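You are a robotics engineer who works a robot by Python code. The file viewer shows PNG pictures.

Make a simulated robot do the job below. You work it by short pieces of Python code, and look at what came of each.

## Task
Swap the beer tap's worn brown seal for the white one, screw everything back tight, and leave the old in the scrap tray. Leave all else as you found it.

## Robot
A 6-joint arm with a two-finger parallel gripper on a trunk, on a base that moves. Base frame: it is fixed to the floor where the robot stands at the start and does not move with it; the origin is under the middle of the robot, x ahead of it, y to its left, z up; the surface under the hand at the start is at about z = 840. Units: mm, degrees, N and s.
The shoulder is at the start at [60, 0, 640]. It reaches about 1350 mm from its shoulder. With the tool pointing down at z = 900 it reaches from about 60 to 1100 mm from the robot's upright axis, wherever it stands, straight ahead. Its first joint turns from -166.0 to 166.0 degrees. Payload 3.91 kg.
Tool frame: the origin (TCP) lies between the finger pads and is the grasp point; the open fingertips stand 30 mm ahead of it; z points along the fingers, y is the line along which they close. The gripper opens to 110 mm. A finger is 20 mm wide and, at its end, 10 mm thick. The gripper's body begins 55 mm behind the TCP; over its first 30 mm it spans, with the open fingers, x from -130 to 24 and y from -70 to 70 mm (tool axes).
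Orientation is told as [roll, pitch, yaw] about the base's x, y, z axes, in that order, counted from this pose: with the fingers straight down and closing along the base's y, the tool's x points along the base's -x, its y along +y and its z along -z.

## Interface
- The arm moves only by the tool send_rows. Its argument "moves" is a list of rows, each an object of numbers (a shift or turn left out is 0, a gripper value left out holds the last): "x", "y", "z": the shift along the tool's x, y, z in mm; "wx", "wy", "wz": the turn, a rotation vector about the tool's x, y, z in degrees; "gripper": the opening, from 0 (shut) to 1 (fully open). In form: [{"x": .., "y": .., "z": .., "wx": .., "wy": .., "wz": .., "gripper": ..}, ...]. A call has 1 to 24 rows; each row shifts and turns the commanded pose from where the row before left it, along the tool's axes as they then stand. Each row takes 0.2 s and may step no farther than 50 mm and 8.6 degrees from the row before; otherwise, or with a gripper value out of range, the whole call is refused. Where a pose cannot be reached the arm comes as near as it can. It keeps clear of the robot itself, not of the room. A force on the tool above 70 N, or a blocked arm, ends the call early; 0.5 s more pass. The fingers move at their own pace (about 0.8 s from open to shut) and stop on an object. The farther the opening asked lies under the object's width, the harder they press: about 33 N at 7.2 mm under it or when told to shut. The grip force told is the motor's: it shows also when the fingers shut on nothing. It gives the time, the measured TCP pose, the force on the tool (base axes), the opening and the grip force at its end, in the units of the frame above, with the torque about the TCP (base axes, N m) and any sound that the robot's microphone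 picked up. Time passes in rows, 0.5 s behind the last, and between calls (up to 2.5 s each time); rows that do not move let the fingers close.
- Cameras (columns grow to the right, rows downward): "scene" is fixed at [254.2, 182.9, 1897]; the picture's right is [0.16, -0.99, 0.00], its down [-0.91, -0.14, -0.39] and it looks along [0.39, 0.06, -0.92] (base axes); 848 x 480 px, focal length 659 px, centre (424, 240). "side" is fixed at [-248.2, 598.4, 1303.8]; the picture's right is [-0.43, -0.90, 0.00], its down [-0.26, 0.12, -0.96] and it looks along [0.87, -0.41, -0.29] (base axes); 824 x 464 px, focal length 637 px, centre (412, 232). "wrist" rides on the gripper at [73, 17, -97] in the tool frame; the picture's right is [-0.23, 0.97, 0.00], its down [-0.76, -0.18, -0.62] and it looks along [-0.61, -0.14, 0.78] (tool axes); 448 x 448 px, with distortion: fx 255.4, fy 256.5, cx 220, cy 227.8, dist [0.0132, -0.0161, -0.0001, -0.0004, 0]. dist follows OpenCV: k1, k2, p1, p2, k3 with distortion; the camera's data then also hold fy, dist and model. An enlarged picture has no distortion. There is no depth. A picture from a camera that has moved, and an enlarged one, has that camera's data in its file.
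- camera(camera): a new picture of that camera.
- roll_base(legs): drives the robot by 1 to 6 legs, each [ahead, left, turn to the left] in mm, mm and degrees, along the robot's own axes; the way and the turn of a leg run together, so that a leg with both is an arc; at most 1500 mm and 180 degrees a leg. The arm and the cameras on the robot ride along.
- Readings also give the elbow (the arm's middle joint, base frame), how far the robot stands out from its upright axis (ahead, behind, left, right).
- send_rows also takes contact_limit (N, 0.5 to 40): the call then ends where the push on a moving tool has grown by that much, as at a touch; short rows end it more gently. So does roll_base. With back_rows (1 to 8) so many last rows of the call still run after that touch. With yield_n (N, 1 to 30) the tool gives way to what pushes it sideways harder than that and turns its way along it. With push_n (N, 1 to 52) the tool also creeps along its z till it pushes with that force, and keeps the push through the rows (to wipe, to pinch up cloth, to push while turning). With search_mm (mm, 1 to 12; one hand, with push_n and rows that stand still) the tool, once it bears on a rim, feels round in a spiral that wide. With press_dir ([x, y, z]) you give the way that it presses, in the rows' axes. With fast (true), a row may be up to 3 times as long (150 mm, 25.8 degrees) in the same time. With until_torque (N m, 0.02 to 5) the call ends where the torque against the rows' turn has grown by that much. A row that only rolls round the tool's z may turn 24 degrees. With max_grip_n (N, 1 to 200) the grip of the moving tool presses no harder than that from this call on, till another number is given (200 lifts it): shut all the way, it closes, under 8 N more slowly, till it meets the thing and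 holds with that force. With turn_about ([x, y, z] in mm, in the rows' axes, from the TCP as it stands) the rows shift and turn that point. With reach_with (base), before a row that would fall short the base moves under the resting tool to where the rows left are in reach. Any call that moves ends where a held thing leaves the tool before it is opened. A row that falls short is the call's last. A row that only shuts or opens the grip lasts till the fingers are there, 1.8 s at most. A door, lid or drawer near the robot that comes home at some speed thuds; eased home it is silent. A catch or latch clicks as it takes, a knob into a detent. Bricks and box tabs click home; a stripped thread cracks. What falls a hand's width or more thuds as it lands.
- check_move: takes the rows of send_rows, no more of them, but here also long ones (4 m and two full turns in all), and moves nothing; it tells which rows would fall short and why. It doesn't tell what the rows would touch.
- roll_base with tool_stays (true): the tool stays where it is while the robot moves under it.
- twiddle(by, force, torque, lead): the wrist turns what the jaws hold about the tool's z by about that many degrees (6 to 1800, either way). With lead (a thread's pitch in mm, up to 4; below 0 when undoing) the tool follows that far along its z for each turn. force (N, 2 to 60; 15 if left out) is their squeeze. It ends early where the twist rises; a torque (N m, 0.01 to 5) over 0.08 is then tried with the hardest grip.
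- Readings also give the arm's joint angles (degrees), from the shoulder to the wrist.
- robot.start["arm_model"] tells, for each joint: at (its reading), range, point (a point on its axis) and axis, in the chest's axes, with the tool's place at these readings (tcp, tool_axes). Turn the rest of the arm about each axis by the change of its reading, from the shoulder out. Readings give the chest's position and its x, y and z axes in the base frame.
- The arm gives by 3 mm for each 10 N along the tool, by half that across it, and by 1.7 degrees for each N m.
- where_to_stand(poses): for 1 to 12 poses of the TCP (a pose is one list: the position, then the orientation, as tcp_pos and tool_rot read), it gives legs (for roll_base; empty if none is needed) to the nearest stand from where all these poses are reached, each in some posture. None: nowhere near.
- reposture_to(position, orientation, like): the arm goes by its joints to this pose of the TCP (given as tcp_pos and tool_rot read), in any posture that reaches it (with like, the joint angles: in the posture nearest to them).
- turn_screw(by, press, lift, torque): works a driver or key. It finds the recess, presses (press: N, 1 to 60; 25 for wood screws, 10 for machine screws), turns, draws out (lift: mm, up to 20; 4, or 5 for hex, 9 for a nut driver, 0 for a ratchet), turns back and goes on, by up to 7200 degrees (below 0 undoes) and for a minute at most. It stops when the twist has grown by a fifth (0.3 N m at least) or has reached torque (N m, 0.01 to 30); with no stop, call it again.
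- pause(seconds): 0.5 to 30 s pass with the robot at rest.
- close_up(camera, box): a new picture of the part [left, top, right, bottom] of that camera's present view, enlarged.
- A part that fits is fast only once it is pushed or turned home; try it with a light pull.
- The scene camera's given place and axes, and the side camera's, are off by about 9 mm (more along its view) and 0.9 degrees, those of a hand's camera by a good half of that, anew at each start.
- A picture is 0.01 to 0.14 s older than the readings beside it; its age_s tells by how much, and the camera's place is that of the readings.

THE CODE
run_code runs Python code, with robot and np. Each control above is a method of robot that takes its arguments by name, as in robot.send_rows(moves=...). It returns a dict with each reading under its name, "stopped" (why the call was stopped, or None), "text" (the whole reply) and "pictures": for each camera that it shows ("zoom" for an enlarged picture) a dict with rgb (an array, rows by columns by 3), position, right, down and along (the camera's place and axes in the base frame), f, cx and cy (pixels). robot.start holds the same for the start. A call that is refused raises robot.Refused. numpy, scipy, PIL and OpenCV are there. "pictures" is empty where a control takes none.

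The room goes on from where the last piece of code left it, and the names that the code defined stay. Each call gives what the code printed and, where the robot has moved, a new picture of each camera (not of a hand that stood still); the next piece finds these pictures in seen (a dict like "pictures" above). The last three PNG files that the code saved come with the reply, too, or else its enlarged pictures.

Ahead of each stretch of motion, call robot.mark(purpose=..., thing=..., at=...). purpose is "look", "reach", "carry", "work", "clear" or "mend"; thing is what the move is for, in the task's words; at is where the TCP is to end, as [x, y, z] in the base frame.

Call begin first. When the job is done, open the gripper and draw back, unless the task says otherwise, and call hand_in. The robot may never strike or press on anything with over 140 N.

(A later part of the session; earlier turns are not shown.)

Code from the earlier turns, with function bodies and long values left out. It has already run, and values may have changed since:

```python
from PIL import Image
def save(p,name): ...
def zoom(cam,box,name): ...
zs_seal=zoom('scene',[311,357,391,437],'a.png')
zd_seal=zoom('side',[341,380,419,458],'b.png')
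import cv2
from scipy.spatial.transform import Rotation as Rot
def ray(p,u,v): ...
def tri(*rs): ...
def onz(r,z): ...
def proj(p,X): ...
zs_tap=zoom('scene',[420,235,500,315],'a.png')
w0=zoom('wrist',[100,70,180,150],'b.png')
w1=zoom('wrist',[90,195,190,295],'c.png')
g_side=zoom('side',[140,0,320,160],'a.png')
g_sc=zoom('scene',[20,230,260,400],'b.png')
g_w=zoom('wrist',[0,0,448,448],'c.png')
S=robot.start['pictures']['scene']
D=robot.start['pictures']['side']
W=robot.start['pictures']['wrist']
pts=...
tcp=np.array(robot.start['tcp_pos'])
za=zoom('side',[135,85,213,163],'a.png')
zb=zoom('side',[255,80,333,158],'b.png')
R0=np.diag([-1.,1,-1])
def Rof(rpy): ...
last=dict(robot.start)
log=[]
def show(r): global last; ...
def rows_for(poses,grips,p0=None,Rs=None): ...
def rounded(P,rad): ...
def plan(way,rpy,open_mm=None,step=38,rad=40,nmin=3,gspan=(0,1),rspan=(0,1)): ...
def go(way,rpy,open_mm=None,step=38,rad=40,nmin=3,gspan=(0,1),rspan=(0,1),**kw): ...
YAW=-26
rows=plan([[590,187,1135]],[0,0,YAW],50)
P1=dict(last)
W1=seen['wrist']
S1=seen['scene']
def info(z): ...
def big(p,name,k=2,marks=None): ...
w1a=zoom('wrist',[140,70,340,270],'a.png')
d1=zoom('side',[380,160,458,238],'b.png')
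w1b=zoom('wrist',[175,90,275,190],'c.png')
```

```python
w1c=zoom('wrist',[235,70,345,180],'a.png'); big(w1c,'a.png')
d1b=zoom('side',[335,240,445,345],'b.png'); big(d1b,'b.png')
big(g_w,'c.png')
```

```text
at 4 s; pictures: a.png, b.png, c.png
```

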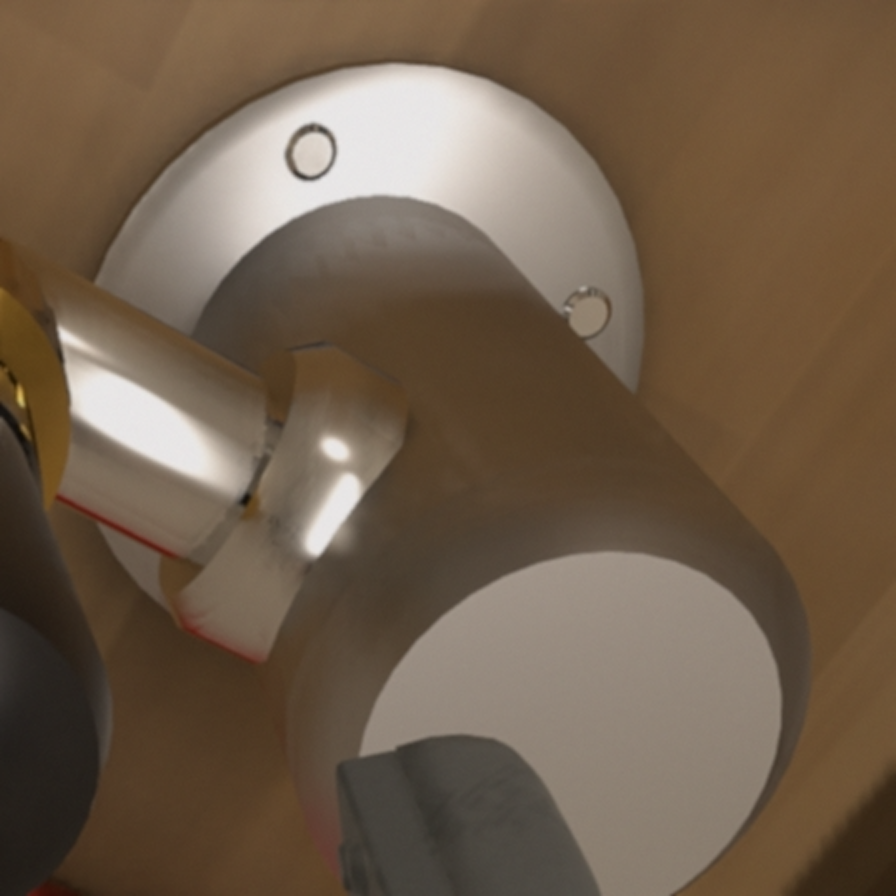

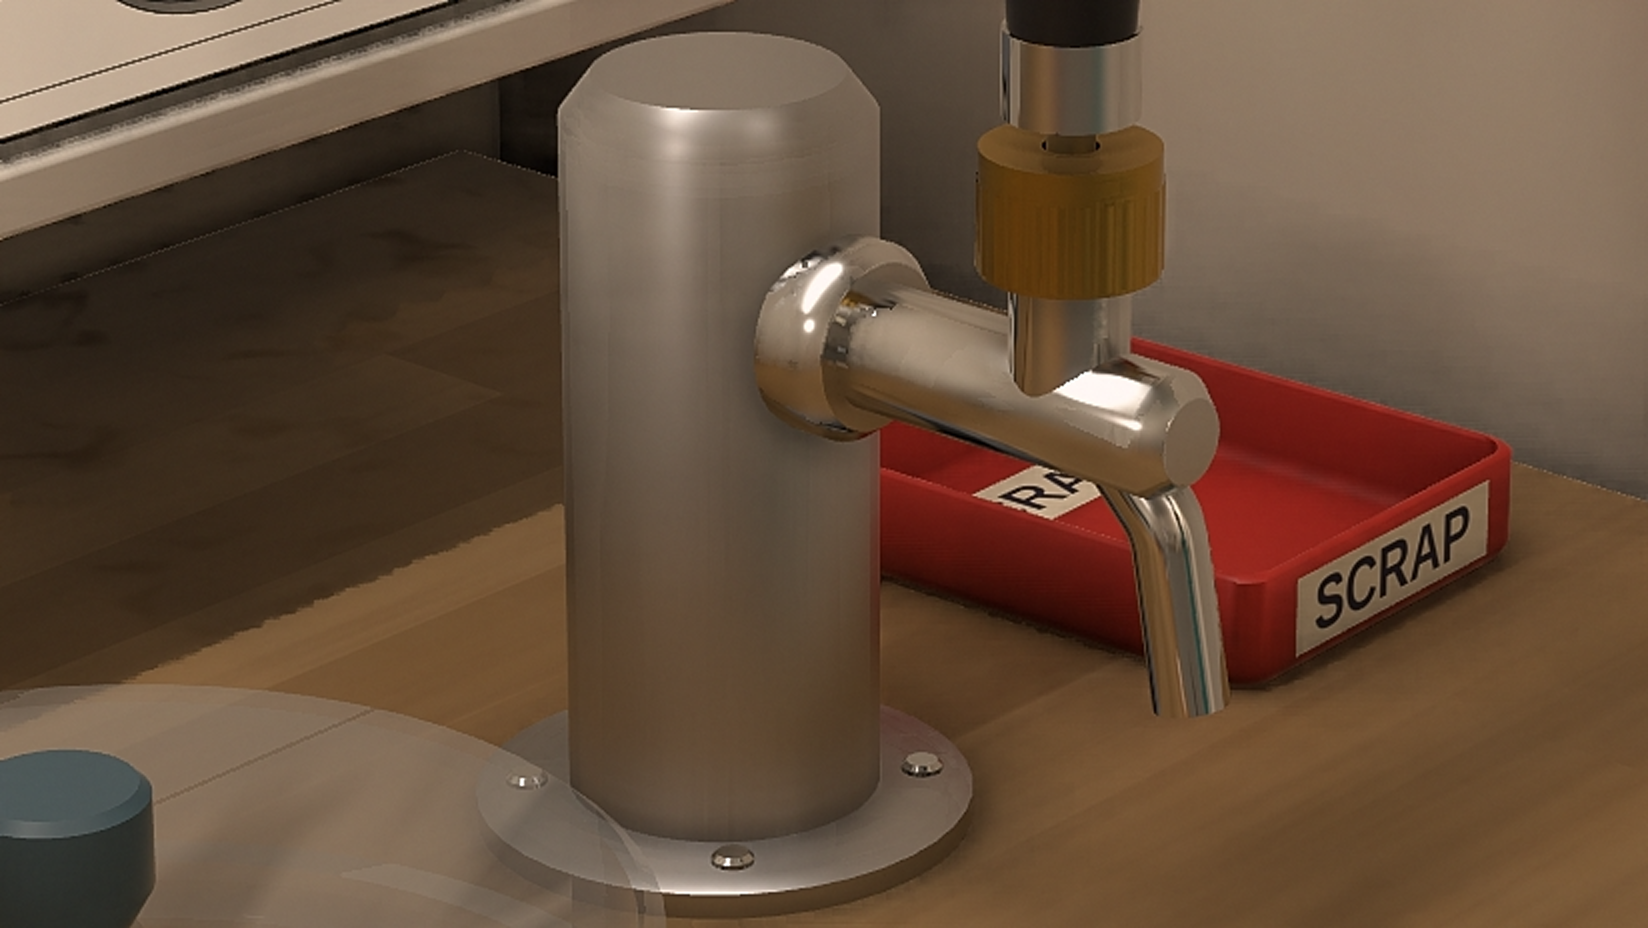

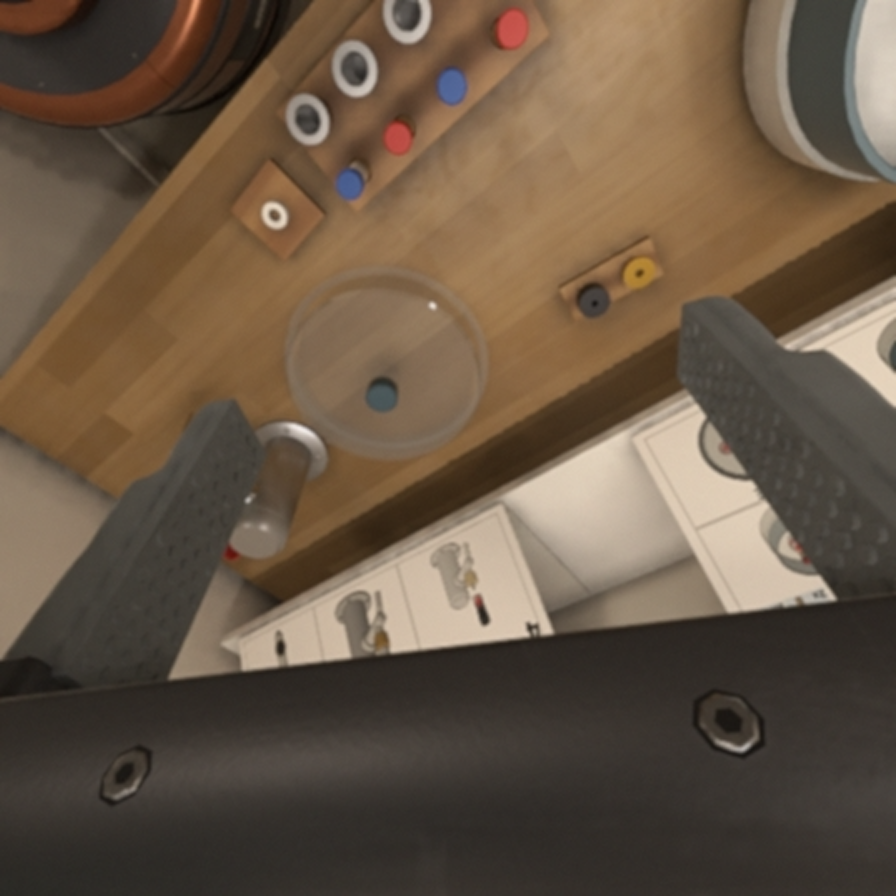

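```python
from scipy.optimize import least_squares
P0=dict(robot.start)
poses={'0':P0,'1':P1}
# observations: (kind,name,cam,pic,posekey,u,v,sigma px)
OB=[]
def ob(kind,name,cam,pic,pk,uvs,k=1,s=1.5):
    if np.ndim(uvs)==1: uvs=[uvs]
    for u,v in uvs: OB.append((kind,name,cam,{a:b for a,b in pic.items() if a!='rgb'},pk,u/k,v/k,s))
ob('pt','seal','scene',zs_seal,None,(425.5,240));ob('pt','seal','side',zd_seal,None,(412,198));ob('pt','seal','wrist',w0,'0',(201,190.5))
ob('pt','bTR','scene',zs_seal,None,(503,103.5),s=2);ob('pt','bTR','side',zd_seal,None,(393,133),s=3);ob('pt','bTR','wrist',w0,'0',(230,320),s=2)
ob('pt','bBR','scene',zs_seal,None,(570,317),s=2);ob('pt','bBR','side',zd_seal,None,(604,221),s=2);ob('pt','bBR','wrist',w0,'0',(75,178),s=2)
ob('pt','bBL','scene',zs_seal,None,(355,391),s=2);ob('pt','bBL','side',zd_seal,None,(438,351),s=2);ob('pt','bBL','wrist',w0,'0',(186,29),s=2)
ob('pt','blue','scene',zs_seal,None,(51,200));ob('pt','blue','side',zd_seal,None,(43,50),s=2.5);ob('pt','blue','wrist',w0,'0',(414,105),s=2)
ob('pt','sA','scene',zs_tap,None,(259.5,253));ob('pt','sA','side',d1b,None,(732.5,852),2);ob('pt','sA','wrist',w1c,'1',(311.5,155),2,1);ob('pt','sA','wrist',w1,'0',(231.5,89.5))
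ob('pt','sB','scene',zs_tap,None,(210.5,84.5));ob('pt','sB','side',d1b,None,(526,775),2);ob('pt','sB','wrist',w1c,'1',(588,316),2,1);ob('pt','sB','wrist',w1,'0',(308,154))
ob('pt','knob','scene',S,None,(340.5,280.5),s=1);ob('pt','knob','side',d1b,None,(55,786),2,3);ob('pt','knob','wrist',g_w,'0',(381,397),2,.7)
ob('pt','blk','scene',g_sc,None,(600,157));ob('pt','blk','side',D,None,(148.5,397),s=.8);ob('pt','blk','wrist',g_w,'0',(594.5,303),2,.7)
ob('pt','yel','scene',S1,None,(186.5,291.5),s=.8);ob('pt','yel','side',D,None,(113,419),s=.8);ob('pt','yel','wrist',g_w,'0',(639.5,273),2,.7)
ob('pt','tc','scene',S,None,(633.5,375),s=1.2);ob('pt','tc','side',D,None,(590.5,328),s=1.2);ob('pt','tc','wrist',W1,'1',(58,181),s=1.2)
ob('circ','coltop','side',d1b,None,[(592,73),(848,68),(720,32),(720,109)],2)
ob('circ','coltop','wrist',w1c,'1',[(362,745),(610,551),(781,700),(450,610),(745,600),(740,832),(670,892)],2)
ob('circ','coltop','wrist',w1,'0',[(104,338),(150,311),(213,353),(168,381)])
ob('circ','hcone','wrist',w1b,'1',[(246,655),(646,655),(446,470),(446,843)],2)
ob('cen','hcone','side',d1,None,(408.5,280.5))
ob('circ','hcone','scene',zs_tap,None,[(452,70.5),(452,179),(393.5,125),(510.5,125)])
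ob('circ','nuttop','wrist',w1b,'1',[(264,290),(615,280),(440,107),(295,385),(590,380)],2)
ob('cen','nuttop','side',d1b,None,(1071,146.5),2)
ob('circ','nuttop','scene',zs_tap,None,[(367.5,243),(500,243),(433,305.5)])
# finger pad corners: name=(sign x, sign y)
ob('fin',(1,-1),'wrist',w1a,'1',(138,523),2,1);ob('fin',(-1,-1),'wrist',w1a,'1',(195,658),2,1.5);ob('fin',(1,1),'wrist',w1a,'1',(613,422),2,1)
ob('fin',(1,1),'wrist',w1c,'1',(337,763),2,1.5)
ob('fin',(1,-1),'wrist',w1,'0',(115,15),s=2);ob('fin',(-1,-1),'wrist',w1,'0',(189,143),s=2)
ob('fin',(1,1),'wrist',g_w,'0',(683,304),2,.8);ob('fin',(-1,1),'wrist',g_w,'0',(678,374),2,1)
ob('fin',(1,1),'side',d1,'1',(305,165.5));ob('fin',(1,-1),'side',d1,'1',(509,167))
ob('fin',(1,1),'side',za,'0',(441,355));ob('fin',(1,-1),'side',zb,'0',(405,346),s=2);ob('fin',(-1,-1),'side',zb,'0',(378,334),s=2)
init={'seal':[408,328,858],'bTR':[440,310,848],'bBR':[390,285,848],'bBL':[370,340,848],'blue':[400,420,920],'sA':[630,235,846],'sB':[680,260,846],'knob':[584,375,908],'blk':[560,580,870],'yel':[550,620,855],'tc':[523,-112,840],
'coltop':[671,220,985,24],'hcone':[593,184,1072,13],'nuttop':[593,184,991,17]}
extra=[]  # extra residual functions
def corr(cam,pic,pk,V):
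    o=np.array(pic['position'],float); A=np.array([pic['right'],pic['down'],pic['along']],float).T
    c=V['cam_'+cam]
    if cam=='wrist':
        R=Rof(poses[pk]['tool_rot']) if isinstance(pk,str) else Rof(pk['tool_rot'])
        o=o+R@c[:3]; A=R@Rot.from_rotvec(c[3:],degrees=True).as_matrix()@R.T@A
        if isinstance(pk,str):
            e=V['pose_'+pk]; E=Rot.from_rotvec(e[3:],degrees=True).as_matrix(); t=np.array(poses[pk]['tcp_pos'])
            o=t+e[:3]+E@(o-t); A=E@A
    else:
        o=o+c[:3]; A=Rot.from_rotvec(c[3:],degrees=True).as_matrix()@A
    q=dict(pic); q.update(position=o,right=A[:,0],down=A[:,1],along=A[:,2]); return q
def resid_ob(o_,V):
    kind,name,cam,pic,pk,u,v,s=o_
    q=corr(cam,pic,pk,V)
    if 'dist' in pic:
        d=ray(pic,u,v)[1]; u,v=proj(pic,pic['position']+d*100)
    if kind in('pt','cen'): return (proj(q,V[name][:3])-[u,v])/s
    if kind=='circ':
        c=V[name]; th=np.linspace(0,2*np.pi,721)
        X=np.c_[c[0]+c[3]*np.cos(th),c[1]+c[3]*np.sin(th),np.full(th.shape,c[2])]-q['position']
        z=X@q['along']; U=np.c_[q['cx']+q['f']*(X@q['right'])/z,q['cy']+q['f']*(X@q['down'])/z]
        i=min(int(np.argmin(((U-[u,v])**2).sum(1))),719); t=U[i+1]-U[i]; t/=np.linalg.norm(t); d=np.array([u,v])-U[i]
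        return np.array([(t[0]*d[1]-t[1]*d[0])/s])
    if kind=='fin':
        P=poses[pk]; e=V['pose_'+pk]; f=V['fin']
        X=np.array(P['tcp_pos'])+e[:3]+Rot.from_rotvec(e[3:],degrees=True).as_matrix()@Rof(P['tool_rot'])@np.array([name[0]*f[0],name[1]*(P['opening']/2+f[1]),f[2]])
        return (proj(q,X)-[u,v])/s
V=None
def BA(verbose=True):
    global V
    V0={'cam_scene':np.zeros(6),'cam_side':np.zeros(6),'cam_wrist':np.zeros(6),'fin':np.array([9,.8,30.])}
    for k in poses: V0['pose_'+k]=np.zeros(6)
    for k,v in init.items(): V0[k]=np.array(v,float)
    if V: V0.update({k:v for k,v in V.items() if k in V0})
    keys=list(V0); sizes=np.cumsum([0]+[len(V0[k]) for k in keys])
    un=lambda x:{k:x[sizes[i]:sizes[i+1]] for i,k in enumerate(keys)}
    def f(x):
        Vv=un(x); r=[resid_ob(o_,Vv) for o_ in OB]
        r+=[Vv['cam_scene']/[7,7,9,.6,.6,.6],Vv['cam_side']/[9,7,7,.6,.6,.6],Vv['cam_wrist']/[3.5,3.5,3.5,.35,.35,.35],(Vv['fin']-[9,.8,30])/[1.5,1,.5]]
        r+=[Vv['pose_'+k]/[.3,.3,.3,.1,.1,.1] for k in poses]
        r+=[(Vv['hcone'][:2]-Vv['nuttop'][:2])/.2,np.array([Vv['sA'][2]-Vv['sB'][2],Vv['bTR'][2]-Vv['bBR'][2],Vv['bTR'][2]-Vv['bBL'][2]])/.2]
        r+=[np.atleast_1d(e(Vv)) for e in extra]
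        return np.concatenate(r)
    sol=least_squares(f,np.concatenate([V0[k] for k in keys]),loss='soft_l1',f_scale=2,max_nfev=25)
    V=un(sol.x); sd=un(np.sqrt(np.diag(np.linalg.inv(sol.jac.T@sol.jac))))
    if verbose:
        for k in keys: print(k,V[k],'+-',sd[k])
    print('cost',sol.cost)
    for o_ in OB:
        r=resid_ob(o_,V)
        if np.abs(r).max()>2: print('  big',o_[:3],o_[4:7],r)
BA()
```

```text
cam_scene [-4.17  2.89 20.53 -0.21  0.01  0.9 ] +- [2.93 2.54 2.05 0.14 0.17 0.15]
cam_side [-11.99   2.76   3.17  -0.64  -0.48  -0.2 ] +- [2.72 1.46 1.74 0.09 0.15 0.14]
cam_wrist [-7.51 -1.43 15.09  0.79 -0.07  0.54] +- [0.47 0.29 0.83 0.11 0.15 0.13]
fin [10.    1.03 29.93] +- [0.19 0.18 0.5 ]
pose_0 [ 0.14 -0.06  0.05 -0.07 -0.07 -0.  ] +- [0.31 0.3  0.29 0.08 0.1  0.09]
pose_1 [-0.12  0.05 -0.07  0.07  0.03  0.05] +- [0.3  0.3  0.29 0.09 0.09 0.1 ]
seal [405.67 325.96 857.74] +- [0.88 0.7  1.12]
bTR [446.17 314.18 847.84] +- [0.95 0.74 1.14]
bBR [394.36 285.49 847.83] +- [0.89 0.77 1.14]
bBL [365.61 337.14 847.82] +- [0.93 0.77 1.14]
blue [389.86 411.23 922.22] +- [0.87 0.66 1.12]
sA [629.4  232.61 849.99] +- [0.96 0.73 1.12]
sB [678.32 255.08 849.97] +- [1.08 0.79 1.13]
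knob [574.62 375.71 913.76] +- [1.76 1.01 1.68]
blk [543.24 590.95 873.25] +- [1.53 1.09 1.75]
yel [529.07 634.78 861.2 ] +- [1.73 1.22 1.86]
tc [ 522.45 -117.43  840.79] +- [1.76 2.2  2.78]
coltop [664.8  219.55 991.29  23.73] +- [0.74 0.59 0.91 0.18]
hcone [ 588.15  184.46 1073.89   13.3 ] +- [0.46 0.41 0.77 0.11]
nuttop [588.14 184.41 994.39  16.34] +- [0.5  0.45 0.91 0.13]
cost 58.51857340350097
  big ('fin', (-1, -1), 'wrist') ('1', 97.5, 329.0) [0.83 3.01]
  big ('fin', (1, -1), 'wrist') ('0', 115.0, 15.0) [-1.18 -4.7 ]
  big ('fin', (-1, -1), 'wrist') ('0', 189.0, 143.0) [ 0.24 -2.63]
  big ('fin', (1, 1), 'wrist') ('0', 341.5, 152.0) [-4.92 -3.51]
  big ('fin', (-1, 1), 'wrist') ('0', 339.0, 187.0) [-3.44 -0.56]
at 4 s; pictures: none, as the robot has not moved
```

```python
import inspect
def BA(verbose=True,ws=15):
    global V
    V0={'cam_scene':np.zeros(6),'cam_side':np.zeros(6),'cam_wrist':np.zeros(6),'fin':np.array([9,.8,30.])}
    for k in poses: V0['pose_'+k]=np.zeros(6)
    for k,v in init.items(): V0[k]=np.array(v,float)
    if V: V0.update({k:v for k,v in V.items() if k in V0})
    keys=list(V0); sizes=np.cumsum([0]+[len(V0[k]) for k in keys])
    un=lambda x:{k:x[sizes[i]:sizes[i+1]] for i,k in enumerate(keys)}
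    def f(x):
        Vv=un(x); r=[resid_ob(o_,Vv) for o_ in OB]
        r+=[Vv['cam_scene']/[12,10,25,.7,.7,.7],Vv['cam_side']/[22,14,10,.7,.7,.7],Vv['cam_wrist']/[ws,6,ws,.5,.5,.5],(Vv['fin']-[9,.8,30])/[1.5,1,.5]]
        r+=[Vv['pose_'+k]/[.3,.3,.3,.1,.1,.1] for k in poses]
        r+=[(Vv['hcone'][:2]-Vv['nuttop'][:2])/.2,np.array([Vv['sA'][2]-Vv['sB'][2],Vv['bTR'][2]-Vv['bBR'][2],Vv['bTR'][2]-Vv['bBL'][2]])/.2]
        r+=[np.atleast_1d(e(Vv)) for e in extra]
        return np.concatenate(r)
    sol=least_squares(f,np.concatenate([V0[k] for k in keys]),loss='soft_l1',f_scale=2,max_nfev=25)
    V=un(sol.x); sd=un(np.sqrt(np.diag(np.linalg.inv(sol.jac.T@sol.jac))))
    if verbose:
        for k in keys: print(k,V[k],'+-',sd[k])
    print('cost',sol.cost)
    for o_ in OB:
        r=resid_ob(o_,V)
        if np.abs(r).max()>2: print('  big',o_[:3],o_[4:7],r)
BA()
```

```text
cam_scene [-4.53  3.87 20.96 -0.27 -0.    0.86] +- [3.19 2.69 2.07 0.15 0.19 0.16]
cam_side [-11.64   3.06   3.36  -0.66  -0.45  -0.22] +- [2.84 1.51 1.81 0.1  0.16 0.14]
cam_wrist [-7.61 -1.34 15.37  0.83 -0.08  0.58] +- [0.49 0.3  0.84 0.12 0.16 0.14]
fin [ 9.98  1.   30.  ] +- [0.19 0.18 0.5 ]
pose_0 [ 0.13 -0.02  0.05 -0.06 -0.07  0.01] +- [0.31 0.3  0.29 0.08 0.1  0.09]
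pose_1 [-0.12  0.02 -0.06  0.07  0.02  0.05] +- [0.31 0.3  0.29 0.09 0.09 0.1 ]
seal [405.68 325.84 857.69] +- [0.92 0.71 1.15]
bTR [446.17 314.03 847.79] +- [1.   0.75 1.16]
bBR [394.36 285.37 847.78] +- [0.93 0.78 1.16]
bBL [365.63 337.03 847.77] +- [0.97 0.78 1.17]
blue [389.88 411.18 922.19] +- [0.9  0.67 1.13]
sA [629.51 232.32 849.77] +- [1.02 0.75 1.13]
sB [678.44 254.76 849.75] +- [1.15 0.82 1.14]
knob [574.68 375.54 913.61] +- [1.79 1.02 1.69]
blk [543.41 590.78 873.03] +- [1.59 1.12 1.76]
yel [529.25 634.6  860.95] +- [1.78 1.25 1.88]
tc [ 522.37 -117.83  840.68] +- [1.78 2.23 2.81]
coltop [664.84 219.33 991.14  23.72] +- [0.76 0.61 0.91 0.18]
hcone [ 588.19  184.36 1073.78   13.3 ] +- [0.47 0.41 0.77 0.11]
nuttop [588.18 184.28 994.3   16.34] +- [0.51 0.45 0.91 0.13]
cost 46.89496774457903
  big ('fin', (-1, -1), 'wrist') ('1', 97.5, 329.0) [0.85 3.01]
  big ('fin', (1, -1), 'wrist') ('0', 115.0, 15.0) [-1.29 -4.59]
  big ('fin', (-1, -1), 'wrist') ('0', 189.0, 143.0) [ 0.16 -2.59]
  big ('fin', (1, 1), 'wrist') ('0', 341.5, 152.0) [-4.72 -3.61]
  big ('fin', (-1, 1), 'wrist') ('0', 339.0, 187.0) [-3.27 -0.63]
at 4 s; pictures: none, as the robot has not moved
```

```python
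AX=np.array([588.2,184.3])
robot.mark(purpose='reach',thing='black tap handle',at=[*AX,1064])
r=go([[*AX,1064]],[0,0,YAW],40,step=20)
P2=dict(last)
w2=zoom('wrist',[130,130,330,330],'a.png'); big(w2,'a.png')
d2=zoom('side',[380,190,458,268],'b.png')
```

```text
clock: 5.9
tcp_pos: [587.4, 185.9, 1063.6]
tool_rot: [0.0, 0.0, -26.4]
force: [-0.1, -0.1, 0.0]
moment: [0.0, 0.01, -0.01]
opening: 39.8
gripper_force: 0.0
joint angles: [-19.4, -3.7, 0.0, 94.9, 0.0, 88.7, 45.7]
joints allow a turn about the tool's z of: [120.0, -210.0]
at 6 s; pictures: scene, wrist, side, a.png, b.png
```

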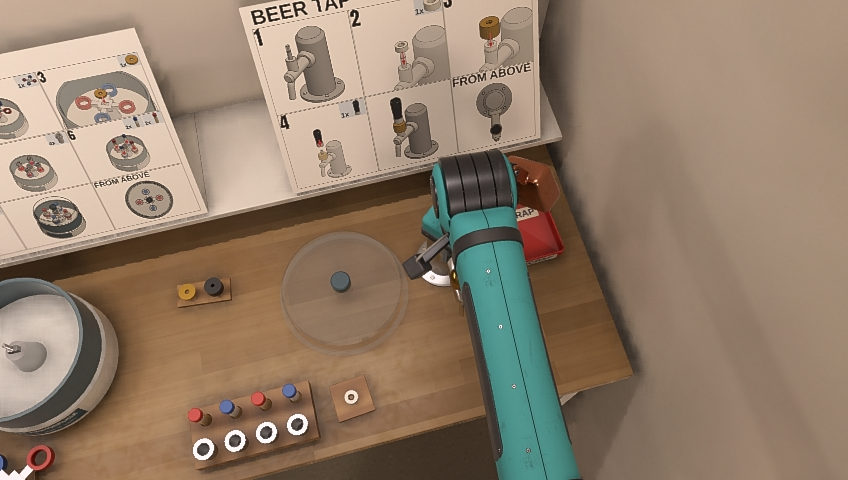

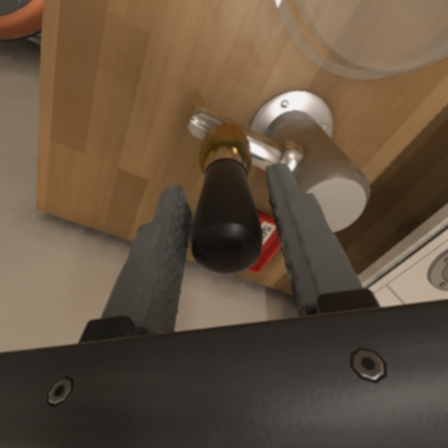

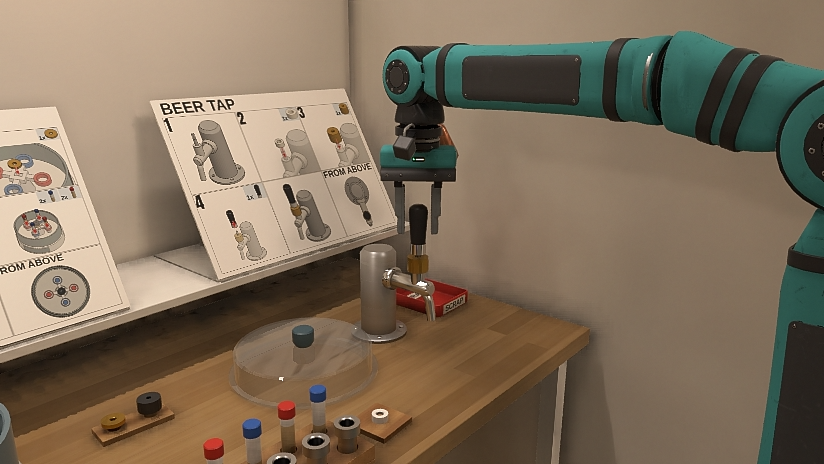

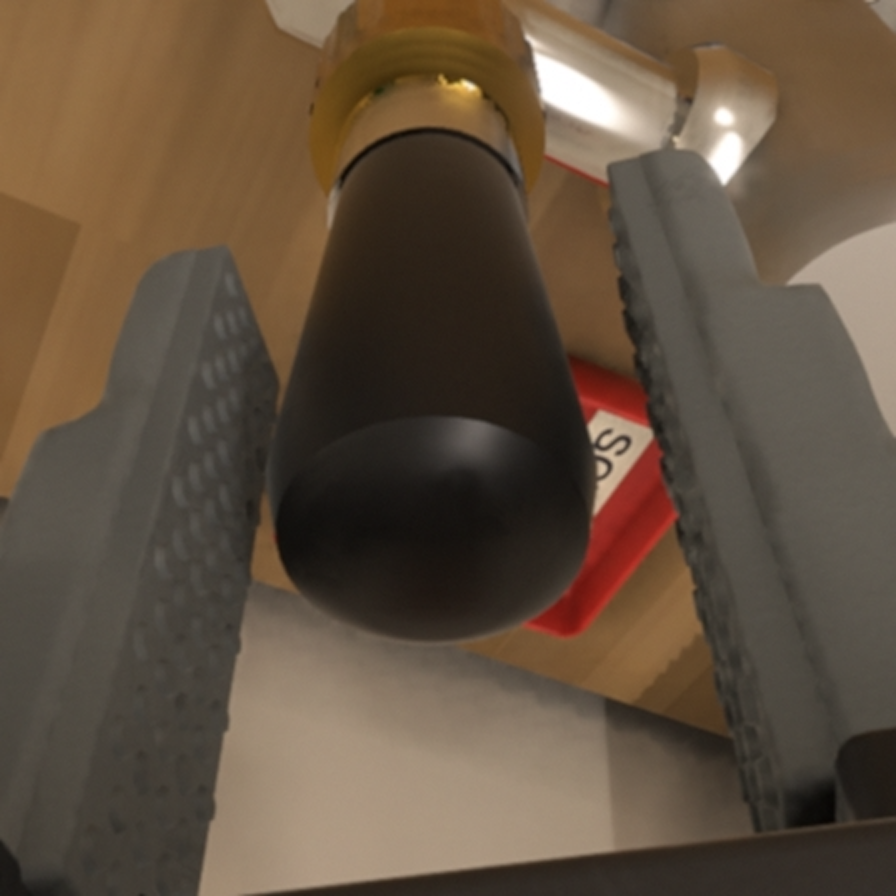

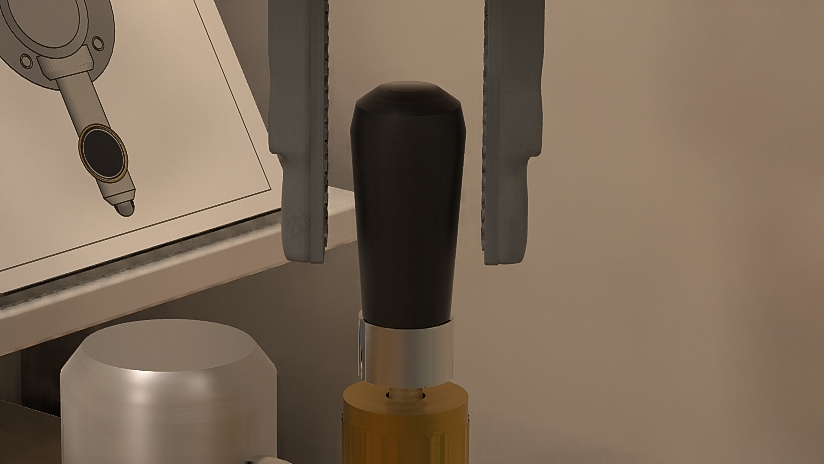

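```python
poses['2']=P2
ob('circ','hcone','wrist',w2,'2',[(277,525),(590,520),(435,416),(435,641)],2,1.2)
ob('circ','nuttop','wrist',w2,'2',[(310,140),(545,135),(428,27),(328,195),(530,190)],2,1)
ob('fin',(1,-1),'wrist',w2,'2',(228,246),2,1);ob('fin',(1,1),'wrist',w2,'2',(608,165),2,1);ob('fin',(-1,-1),'wrist',w2,'2',(279,382),2,1.5)
ob('fin',(1,1),'side',d2,'2',(323.5,263.5));ob('fin',(1,-1),'side',d2,'2',(485,265))
ob('pt','sA','wrist',seen['wrist'],'2',(284.5,103.5),s=.6)
ob('pt','tc','wrist',seen['wrist'],'2',(36,206),s=1.2)
BA()
```

```text
cam_scene [-5.36  3.61 20.51 -0.22 -0.06  0.82] +- [2.99 2.54 1.97 0.14 0.17 0.15]
cam_side [-11.5    3.21   2.7   -0.59  -0.52  -0.24] +- [2.5  1.42 1.66 0.08 0.14 0.13]
cam_wrist [-7.22 -1.35 15.56  0.78 -0.2   0.6 ] +- [0.43 0.26 0.72 0.1  0.15 0.13]
fin [ 9.75  0.97 30.  ] +- [0.16 0.13 0.5 ]
pose_0 [ 0.13 -0.    0.06 -0.05 -0.05  0.  ] +- [0.31 0.29 0.29 0.08 0.09 0.09]
pose_1 [-0.01  0.06 -0.11  0.1   0.05  0.06] +- [0.25 0.24 0.26 0.09 0.08 0.1 ]
pose_2 [-0.12 -0.06  0.05 -0.03 -0.05  0.01] +- [0.25 0.24 0.26 0.09 0.09 0.1 ]
seal [406.07 326.33 857.65] +- [0.8  0.63 1.02]
bTR [446.58 314.5  847.72] +- [0.87 0.66 1.03]
bBR [394.73 285.88 847.71] +- [0.8  0.71 1.03]
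bBL [366.04 337.54 847.7 ] +- [0.84 0.72 1.04]
blue [390.23 411.59 922.22] +- [0.8  0.61 1.06]
sA [629.8  232.67 849.88] +- [0.82 0.59 0.97]
sB [678.84 255.06 849.87] +- [0.95 0.66 0.97]
knob [575.01 375.86 913.79] +- [1.74 0.94 1.63]
blk [543.92 591.12 873.4 ] +- [1.51 0.97 1.69]
yel [529.78 634.94 861.36] +- [1.71 1.09 1.81]
tc [ 522.04 -116.88  839.23] +- [1.33 2.14 2.49]
coltop [664.97 219.56 991.26  23.72] +- [0.63 0.49 0.81 0.17]
hcone [ 588.28  184.58 1073.62   13.3 ] +- [0.36 0.32 0.69 0.09]
nuttop [588.31 184.5  994.48  16.31] +- [0.38 0.34 0.81 0.1 ]
cost 58.65881211638164
  big ('fin', (1, -1), 'wrist') ('1', 69.0, 261.5) [0.69 2.97]
  big ('fin', (-1, -1), 'wrist') ('1', 97.5, 329.0) [0.65 3.06]
  big ('fin', (1, 1), 'wrist') ('1', 306.5, 211.0) [0.15 2.5 ]
  big ('fin', (1, 1), 'wrist') ('1', 168.5, 381.5) [1.48 3.94]
  big ('fin', (1, -1), 'wrist') ('0', 115.0, 15.0) [-0.84 -2.74]
  big ('fin', (-1, -1), 'wrist') ('0', 189.0, 143.0) [-0.21 -2.45]
  big ('fin', (1, 1), 'wrist') ('0', 341.5, 152.0) [-5.02 -2.53]
  big ('fin', (-1, 1), 'wrist') ('0', 339.0, 187.0) [-3.46 -0.72]
  big ('fin', (1, 1), 'wrist') ('2', 304.0, 82.5) [ 0.26 -2.56]
at 6 s; pictures: none, as the robot has not moved
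```

```python
for k,p in (('0',w0),('0',W),('1',w1a),('1',W1),('1',P1['pictures'].get('wrist')),('2',w2),('2',seen['wrist']),('2',P2['pictures'].get('wrist'))):
    if p is None: continue
    P=poses[k];R=Rof(P['tool_rot'])
    print(k,R.T@(p['position']-np.array(P['tcp_pos'])),(R.T@p['along']*100),(R.T@p['right']*100),p['position'])
r=robot.camera(camera='wrist'); print(r['text']); print(r.keys())
```

```text
0 [ 72.87  15.86 -98.33] [-60.76 -13.86  78.21] [-22.69  97.4   -0.37] [ 326.1  499.9 1344.7]
0 [ 72.87  15.86 -98.33] [-60.76 -13.86  78.21] [-22.69  97.4   -0.37] [ 326.1  499.9 1344.7]
1 [ 73.04  15.4  -95.2 ] [-60.71 -14.25  78.18] [-22.82  97.37   0.02] [ 529.7  230.1 1231. ]
1 [ 73.04  15.4  -95.2 ] [-60.71 -14.25  78.18] [-22.82  97.37   0.02] [ 529.7  230.1 1231. ]
2 [ 72.27  15.15 -96.4 ] [-60.6  -14.08  78.28] [-22.69  97.39  -0.03] [ 529.4  231.6 1160. ]
2 [ 72.27  15.15 -96.4 ] [-60.6  -14.08  78.28] [-22.69  97.39  -0.03] [ 529.4  231.6 1160. ]
taken
dict_keys(['stopped', 'text', 'taken', 'pictures'])
at 6 s; pictures: none, as the robot has not moved
```

```python
CM=np.array([73,17,-97.])
def axes(p): return np.array([p['right'],p['down'],p['along']],float).T
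CA=Rot.from_matrix(np.mean([Rof(poses[k]['tool_rot']).T@axes(p) for k,p in (('0',W),('1',W1),('2',w2))],axis=0)).as_matrix()
def campose(p):
    R=Rot.from_matrix(axes(p)@CA.T).as_matrix(); return np.array(p['position'])-R@CM, R
def rpy(R): return Rot.from_matrix(R@R0).as_euler('xyz',degrees=True)
wp={'0':W,'1':W1,'2':w2}
for k in wp:
    t,R=campose(wp[k]); print(k,t,rpy(R),poses[k]['tcp_pos'],poses[k]['tool_rot'])
def truepose(pk,V):
    e=V['pose_'+pk]; return np.array(poses[pk]['tcp_pos'])+e[:3], Rot.from_rotvec(e[3:],degrees=True).as_matrix()@Rof(poses[pk]['tool_rot'])
def corr(cam,pic,pk,V):
    c=V['cam_'+cam]
    if cam=='wrist':
        t,R=truepose(pk,V) if isinstance(pk,str) else pk
        o=t+R@(CM+c[:3]); A=R@Rot.from_rotvec(c[3:],degrees=True).as_matrix()@CA
    else:
        o=np.array(pic['position'],float)+c[:3]; A=Rot.from_rotvec(c[3:],degrees=True).as_matrix()@axes(pic)
    q=dict(pic); q.update(position=o,right=A[:,0],down=A[:,1],along=A[:,2]); return q
def BA(verbose=True,ws=15):
    global V
    V0={'cam_scene':np.zeros(6),'cam_side':np.zeros(6),'cam_wrist':np.zeros(6),'fin':np.array([9,.8,30.])}
    for k in poses: V0['pose_'+k]=np.zeros(6)
    for k,v in init.items(): V0[k]=np.array(v,float)
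    if V: V0.update({k:v for k,v in V.items() if k in V0})
    keys=list(V0); sizes=np.cumsum([0]+[len(V0[k]) for k in keys])
    un=lambda x:{k:x[sizes[i]:sizes[i+1]] for i,k in enumerate(keys)}
    cp={k:campose(wp[k]) for k in wp}
    def f(x):
        Vv=un(x); r=[resid_ob(o_,Vv) for o_ in OB]
        r+=[Vv['cam_scene']/[12,10,25,.7,.7,.7],Vv['cam_side']/[22,14,10,.7,.7,.7],Vv['cam_wrist']/[ws,6,ws,.5,.5,.5],(Vv['fin']-[9,.8,30])/[1.5,1,.1]]
        r+=[Vv['pose_'+k]/[1,1,1,.15,.15,.15] for k in poses]
        for k in wp:
            t,R=truepose(k,Vv); r+=[(t-cp[k][0])/1.,Rot.from_matrix(R@cp[k][1].T).as_rotvec(degrees=True)/.15]
        r+=[(Vv['hcone'][:2]-Vv['nuttop'][:2])/.1,np.array([Vv['sA'][2]-Vv['sB'][2],Vv['bTR'][2]-Vv['bBR'][2],Vv['bTR'][2]-Vv['bBL'][2]])/.2]
        r+=[np.atleast_1d(e(Vv)) for e in extra]
        return np.concatenate(r)
    sol=least_squares(f,np.concatenate([V0[k] for k in keys]),loss='soft_l1',f_scale=2,max_nfev=15)
    V=un(sol.x); sd=un(np.sqrt(np.diag(np.linalg.inv(sol.jac.T@sol.jac))))
    if verbose:
        for k in keys:
            if k.startswith('pose_'):
                t,R=truepose(k[5:],V); print(k,t,rpy(R),'+-',sd[k])
            else: print(k,V[k],'+-',sd[k])
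    print('cost',sol.cost)
    for o_ in OB:
        r=resid_ob(o_,V)
        if np.abs(r).max()>2: print('  big',o_[:3],o_[4:7],r)
BA()
```

```text
0 [ 399.02  482.82 1247.65] [-0.07  0.05  0.03] [398.8, 483.7, 1246.3] [-0.2, 0.1, 0.0]
1 [ 588.4   182.97 1134.25] [  0.11  -0.22 -25.85] [589.2, 184.6, 1136.0] [0.2, -0.2, -25.8]
2 [ 587.12  183.93 1062.93] [ -0.04   0.07 -26.38] [587.4, 185.9, 1063.6] [0.0, 0.0, -26.4]
cam_scene [-5.07  1.03 19.4  -0.14 -0.07  0.88] +- [2.95 2.46 2.43 0.13 0.17 0.16]
cam_side [-11.93   2.27   5.61  -0.52  -0.34  -0.21] +- [2.58 1.97 2.16 0.1  0.15 0.15]
cam_wrist [-7.43 -3.38 16.07  0.75 -0.23  0.41] +- [0.41 0.27 0.49 0.1  0.15 0.12]
fin [ 9.51  1.03 30.  ] +- [0.12 0.13 0.1 ]
pose_0 [ 398.99  483.   1246.97] [-0.11  0.05 -0.02] +- [0.65 0.66 0.67 0.08 0.09 0.09]
pose_1 [ 588.61  184.15 1135.22] [  0.14  -0.13 -25.81] +- [0.51 0.55 0.54 0.08 0.09 0.1 ]
pose_2 [ 587.39  184.83 1063.15] [ -0.03  -0.02 -26.38] +- [0.52 0.57 0.55 0.09 0.09 0.1 ]
seal [406.28 325.39 856.83] +- [0.9  0.76 1.04]
bTR [446.79 313.63 846.86] +- [0.96 0.79 1.05]
bBR [394.99 284.89 846.84] +- [0.93 0.82 1.05]
bBL [366.28 336.55 846.85] +- [0.95 0.82 1.05]
blue [390.31 410.6  921.8 ] +- [0.89 0.76 1.07]
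sA [630.06 232.07 848.61] +- [0.93 0.77 1.09]
sB [679.17 254.64 848.59] +- [1.06 0.83 1.1 ]
knob [575.1  375.22 912.97] +- [1.79 1.05 1.65]
blk [543.88 590.62 872.54] +- [1.53 1.15 1.71]
yel [529.67 634.55 860.55] +- [1.72 1.26 1.82]
tc [ 522.75 -118.39  838.16] +- [1.46 2.25 2.49]
coltop [665.52 219.04 990.27  23.86] +- [0.78 0.7  0.84 0.18]
hcone [ 588.44  183.6  1072.98   13.38] +- [0.56 0.59 0.66 0.09]
nuttop [588.44 183.59 993.7   16.37] +- [0.57 0.6  0.83 0.1 ]
cost 20.84744840589458
at 6 s; pictures: none, as the robot has not moved
```

```python
def rel(d,n=1,grip=None,w=(0,0,0),hold=0,**kw):
    R=Rof(last['tool_rot']); p=np.zeros(3); d=np.array(d,float)
    ps=[(d*(i+1)/n,Rot.from_rotvec(np.array(w,float)*(i+1)/n,degrees=True).as_matrix()@R) for i in range(n)]
    rows=rows_for(ps,[None if grip is None else grip/110]*n,p0=p,Rs=R)+[{'x':0.0}]*hold
    return show(robot.send_rows(moves=rows,**kw))
AX=V['hcone'][:2].copy()
robot.mark(purpose='reach',thing='black tap handle',at=[*AX,1063])
R=Rof(last['tool_rot']); d=R.T@np.array([1.05,-1.23,0])
r=show(robot.send_rows(moves=[dict(x=d[0],y=d[1]),dict(gripper=0),dict(x=0),dict(x=0),dict(x=0)],max_grip_n=20))
P3=dict(last)
w3=zoom('wrist',[130,130,330,330],'a.png'); big(w3,'a.png')
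d3=zoom('side',[380,190,458,268],'b.png')
print(campose(w3)[0])
```

```text
clock: 7.3
tcp_pos: [587.6, 183.0, 1063.1]
tool_rot: [0.0, 0.0, -26.5]
force: [-5.6, 0.5, 0.8]
mean force: [-4.77, 0.13, -0.1]
moment: [0.0, -0.03, 0.0]
opening: 28.8
gripper_force: 17.7
joint angles: [-19.2, -3.7, 0.0, 94.7, 0.0, 88.9, 45.6]
joints allow a turn about the tool's z of: [120.0, -210.0]
[ 587.58  184.11 1063.52]
at 7 s; pictures: scene, wrist, side, a.png, b.png
```

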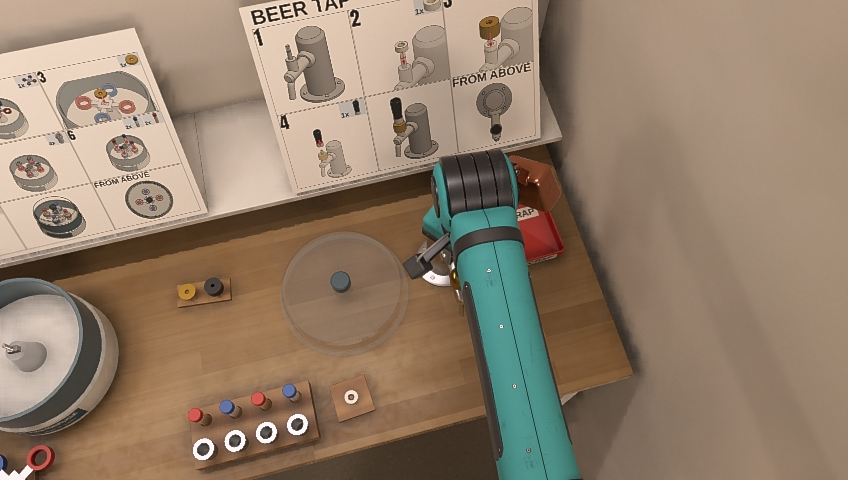

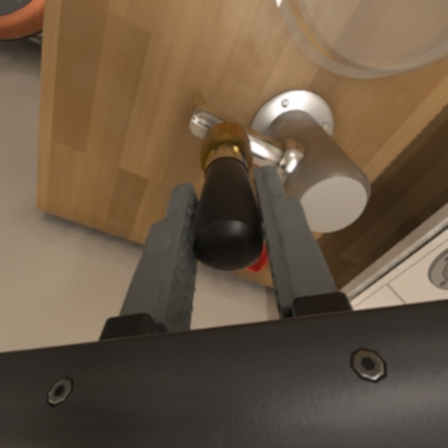

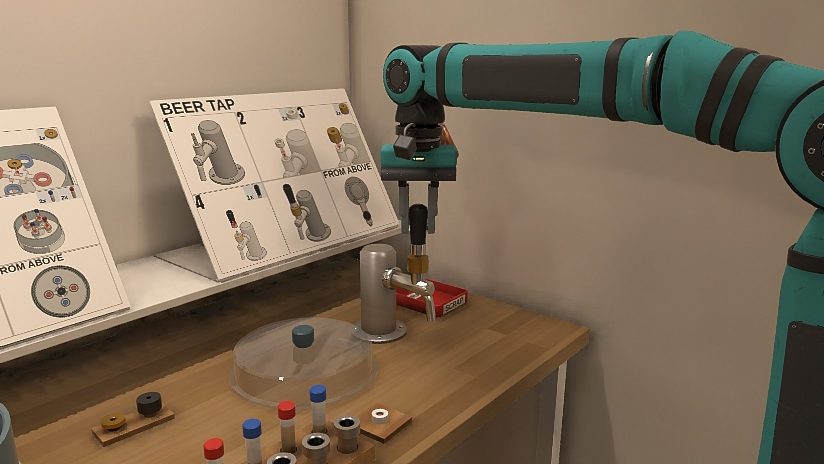

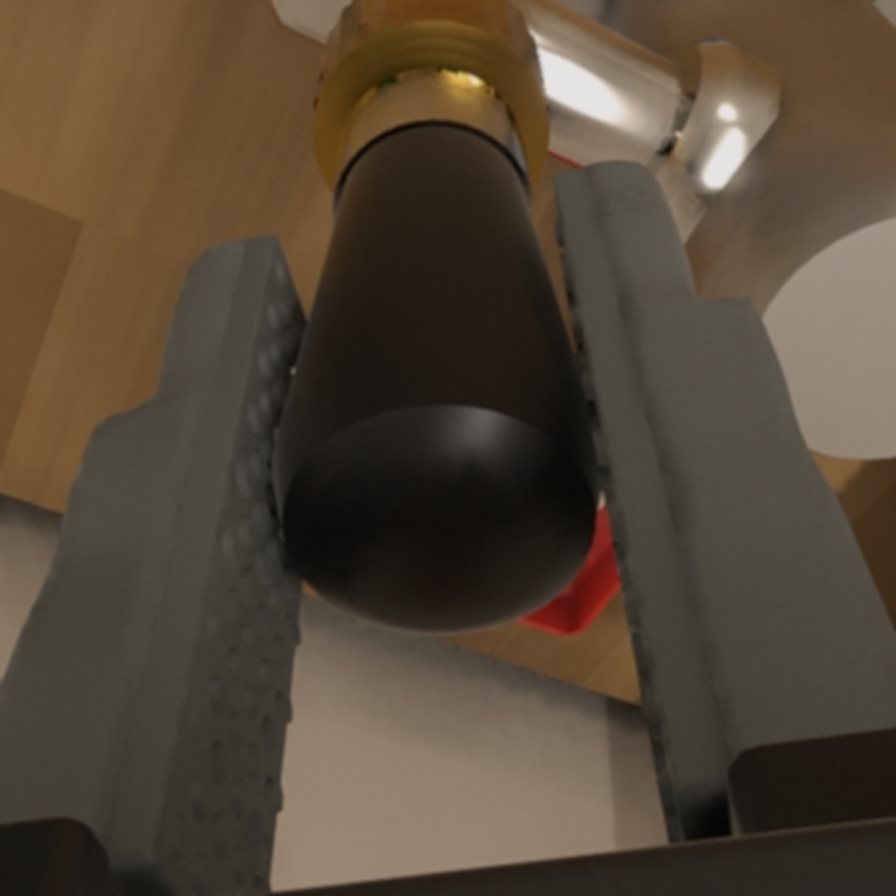

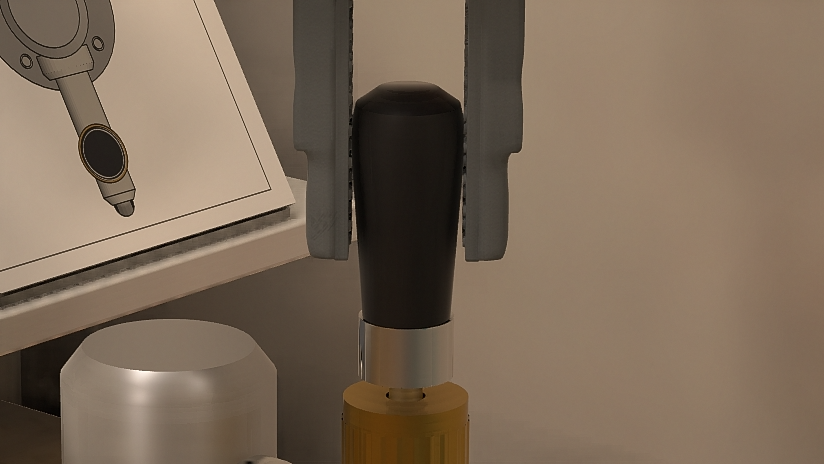

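```python
robot.mark(purpose='work',thing='unscrew the black tap handle',at=[*AX,1063])
r=show(robot.send_rows(moves=[dict(gripper=0),dict(wz=-2),dict(wz=-2)],max_grip_n=200))
```

```text
clock: 8.5
tcp_pos: [587.6, 182.9, 1063.1]
tool_rot: [-0.1, 0.1, -22.7]
force: [-6.9, 0.6, 0.1]
moment: [0.07, -0.02, -0.25]
opening: 28.4
gripper_force: 32.5
joint angles: [-19.2, -3.7, 0.0, 94.7, 0.0, 88.9, 42.0]
joints allow a turn about the tool's z of: [130.0, -210.0]
at 9 s; pictures: scene, wrist, side
```

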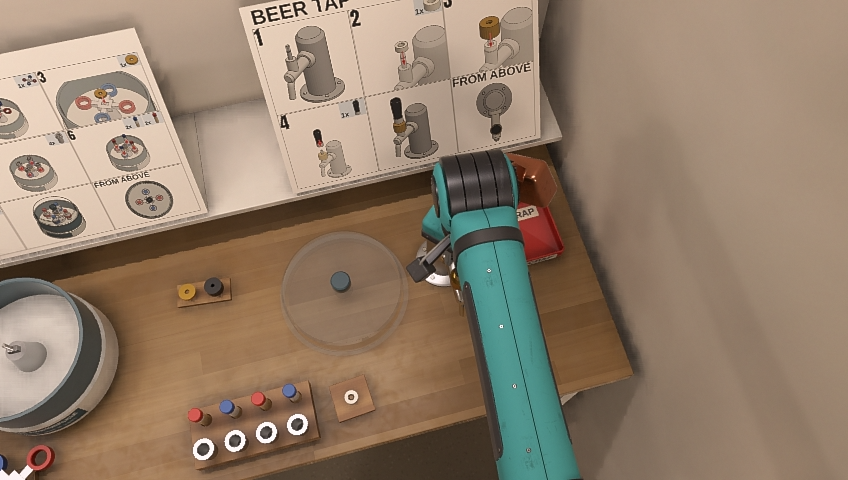

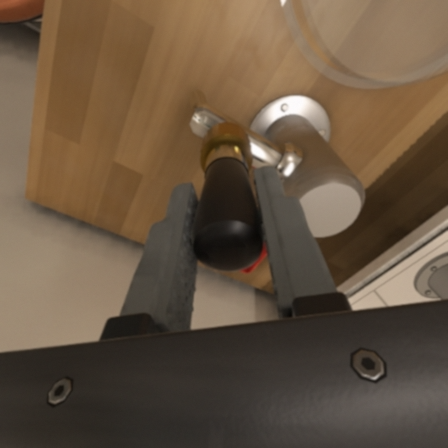

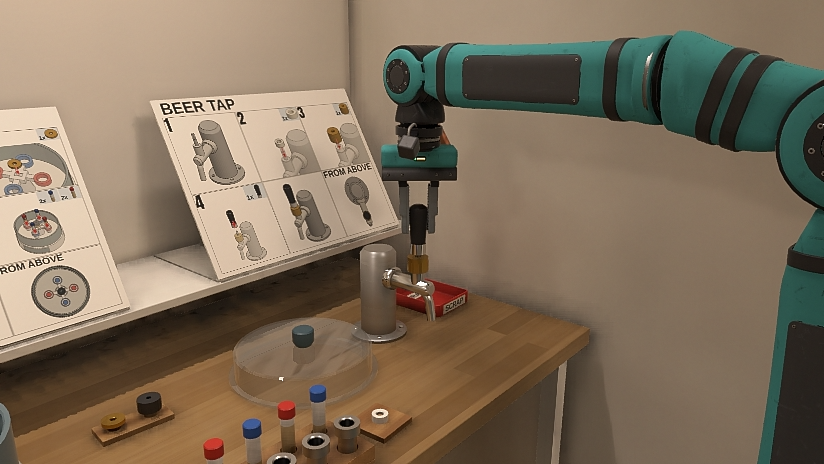

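```python
r=rel([-0.6,0,0.1],n=4,w=(0,0,26),hold=2)
```

```text
clock: 9.9
tcp_pos: [587.2, 183.4, 1063.5]
tool_rot: [0.0, 0.1, 3.6]
force: [-6.2, -2.7, 0.2]
mean force: [-5.26, -2.72, 0.19]
moment: [0.08, 0.0, -0.04]
opening: 28.4
gripper_force: 32.0
joint angles: [-19.2, -3.7, 0.0, 94.7, 0.0, 88.9, 15.6]
joints allow a turn about the tool's z of: [150.0, -180.0]
at 10 s; pictures: scene, wrist, side
```

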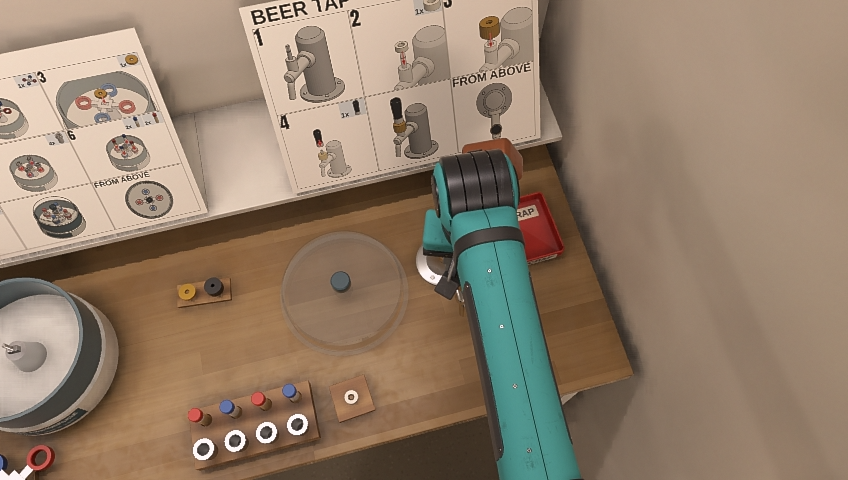

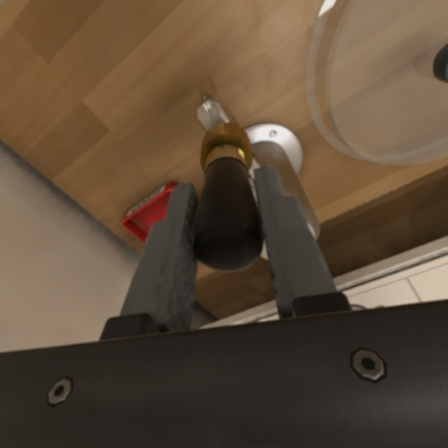

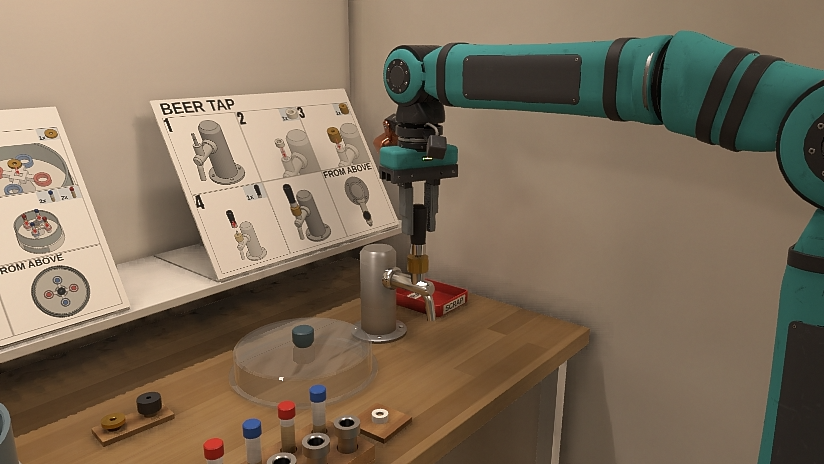

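```python
r=show(robot.twiddle(by=-1080,force=20,lead=-1.25))
print({k:v for k,v in r.items() if k not in ('text','pictures')})
```

```text
clock: 63.2
tcp_pos: [588.9, 184.5, 1068.5]
tool_rot: [-0.2, 1.1, 3.6]
force: [0.1, -0.3, -0.4]
mean force: [-0.84, 0.29, -2.56]
moment: [-0.02, 0.02, 0.01]
opening: 44.4
gripper_force: 0.1
joint angles: [-19.2, -3.2, 0.0, 93.7, 0.0, 90.5, 15.6]
fingers rolled: -1080.0
strokes: 8
{'stopped': None, 'clock': 63.2, 'tcp_pos': [588.9, 184.5, 1068.5], 'tool_rot': [-0.2, 1.1, 3.6], 'force': [0.1, -0.3, -0.4], 'mean force': [-0.84, 0.29, -2.56], 'moment': [-0.02, 0.02, 0.01], 'opening': 44.4, 'gripper_force': 0.1, 'joint angles': [-19.2, -3.2, 0.0, 93.7, 0.0, 90.5, 15.6], 'elbow': [72.3, 5.6, 1235.4], 'robot x, y, heading': [-1.0, 1.4, -0.2], 'stands out': [726.0, 305.0, 305.0, 305.0], 'chest position': [62.0, 0.7, 639.1], 'chest axes': [[1.0, 0.0, -0.0026], [0.0, 1.0, -0.0006], [0.0026, 0.0006, 1.0]], 'fingers rolled': -1080.0, 'strokes': 8}
at 63 s; pictures: scene, wrist, side
```

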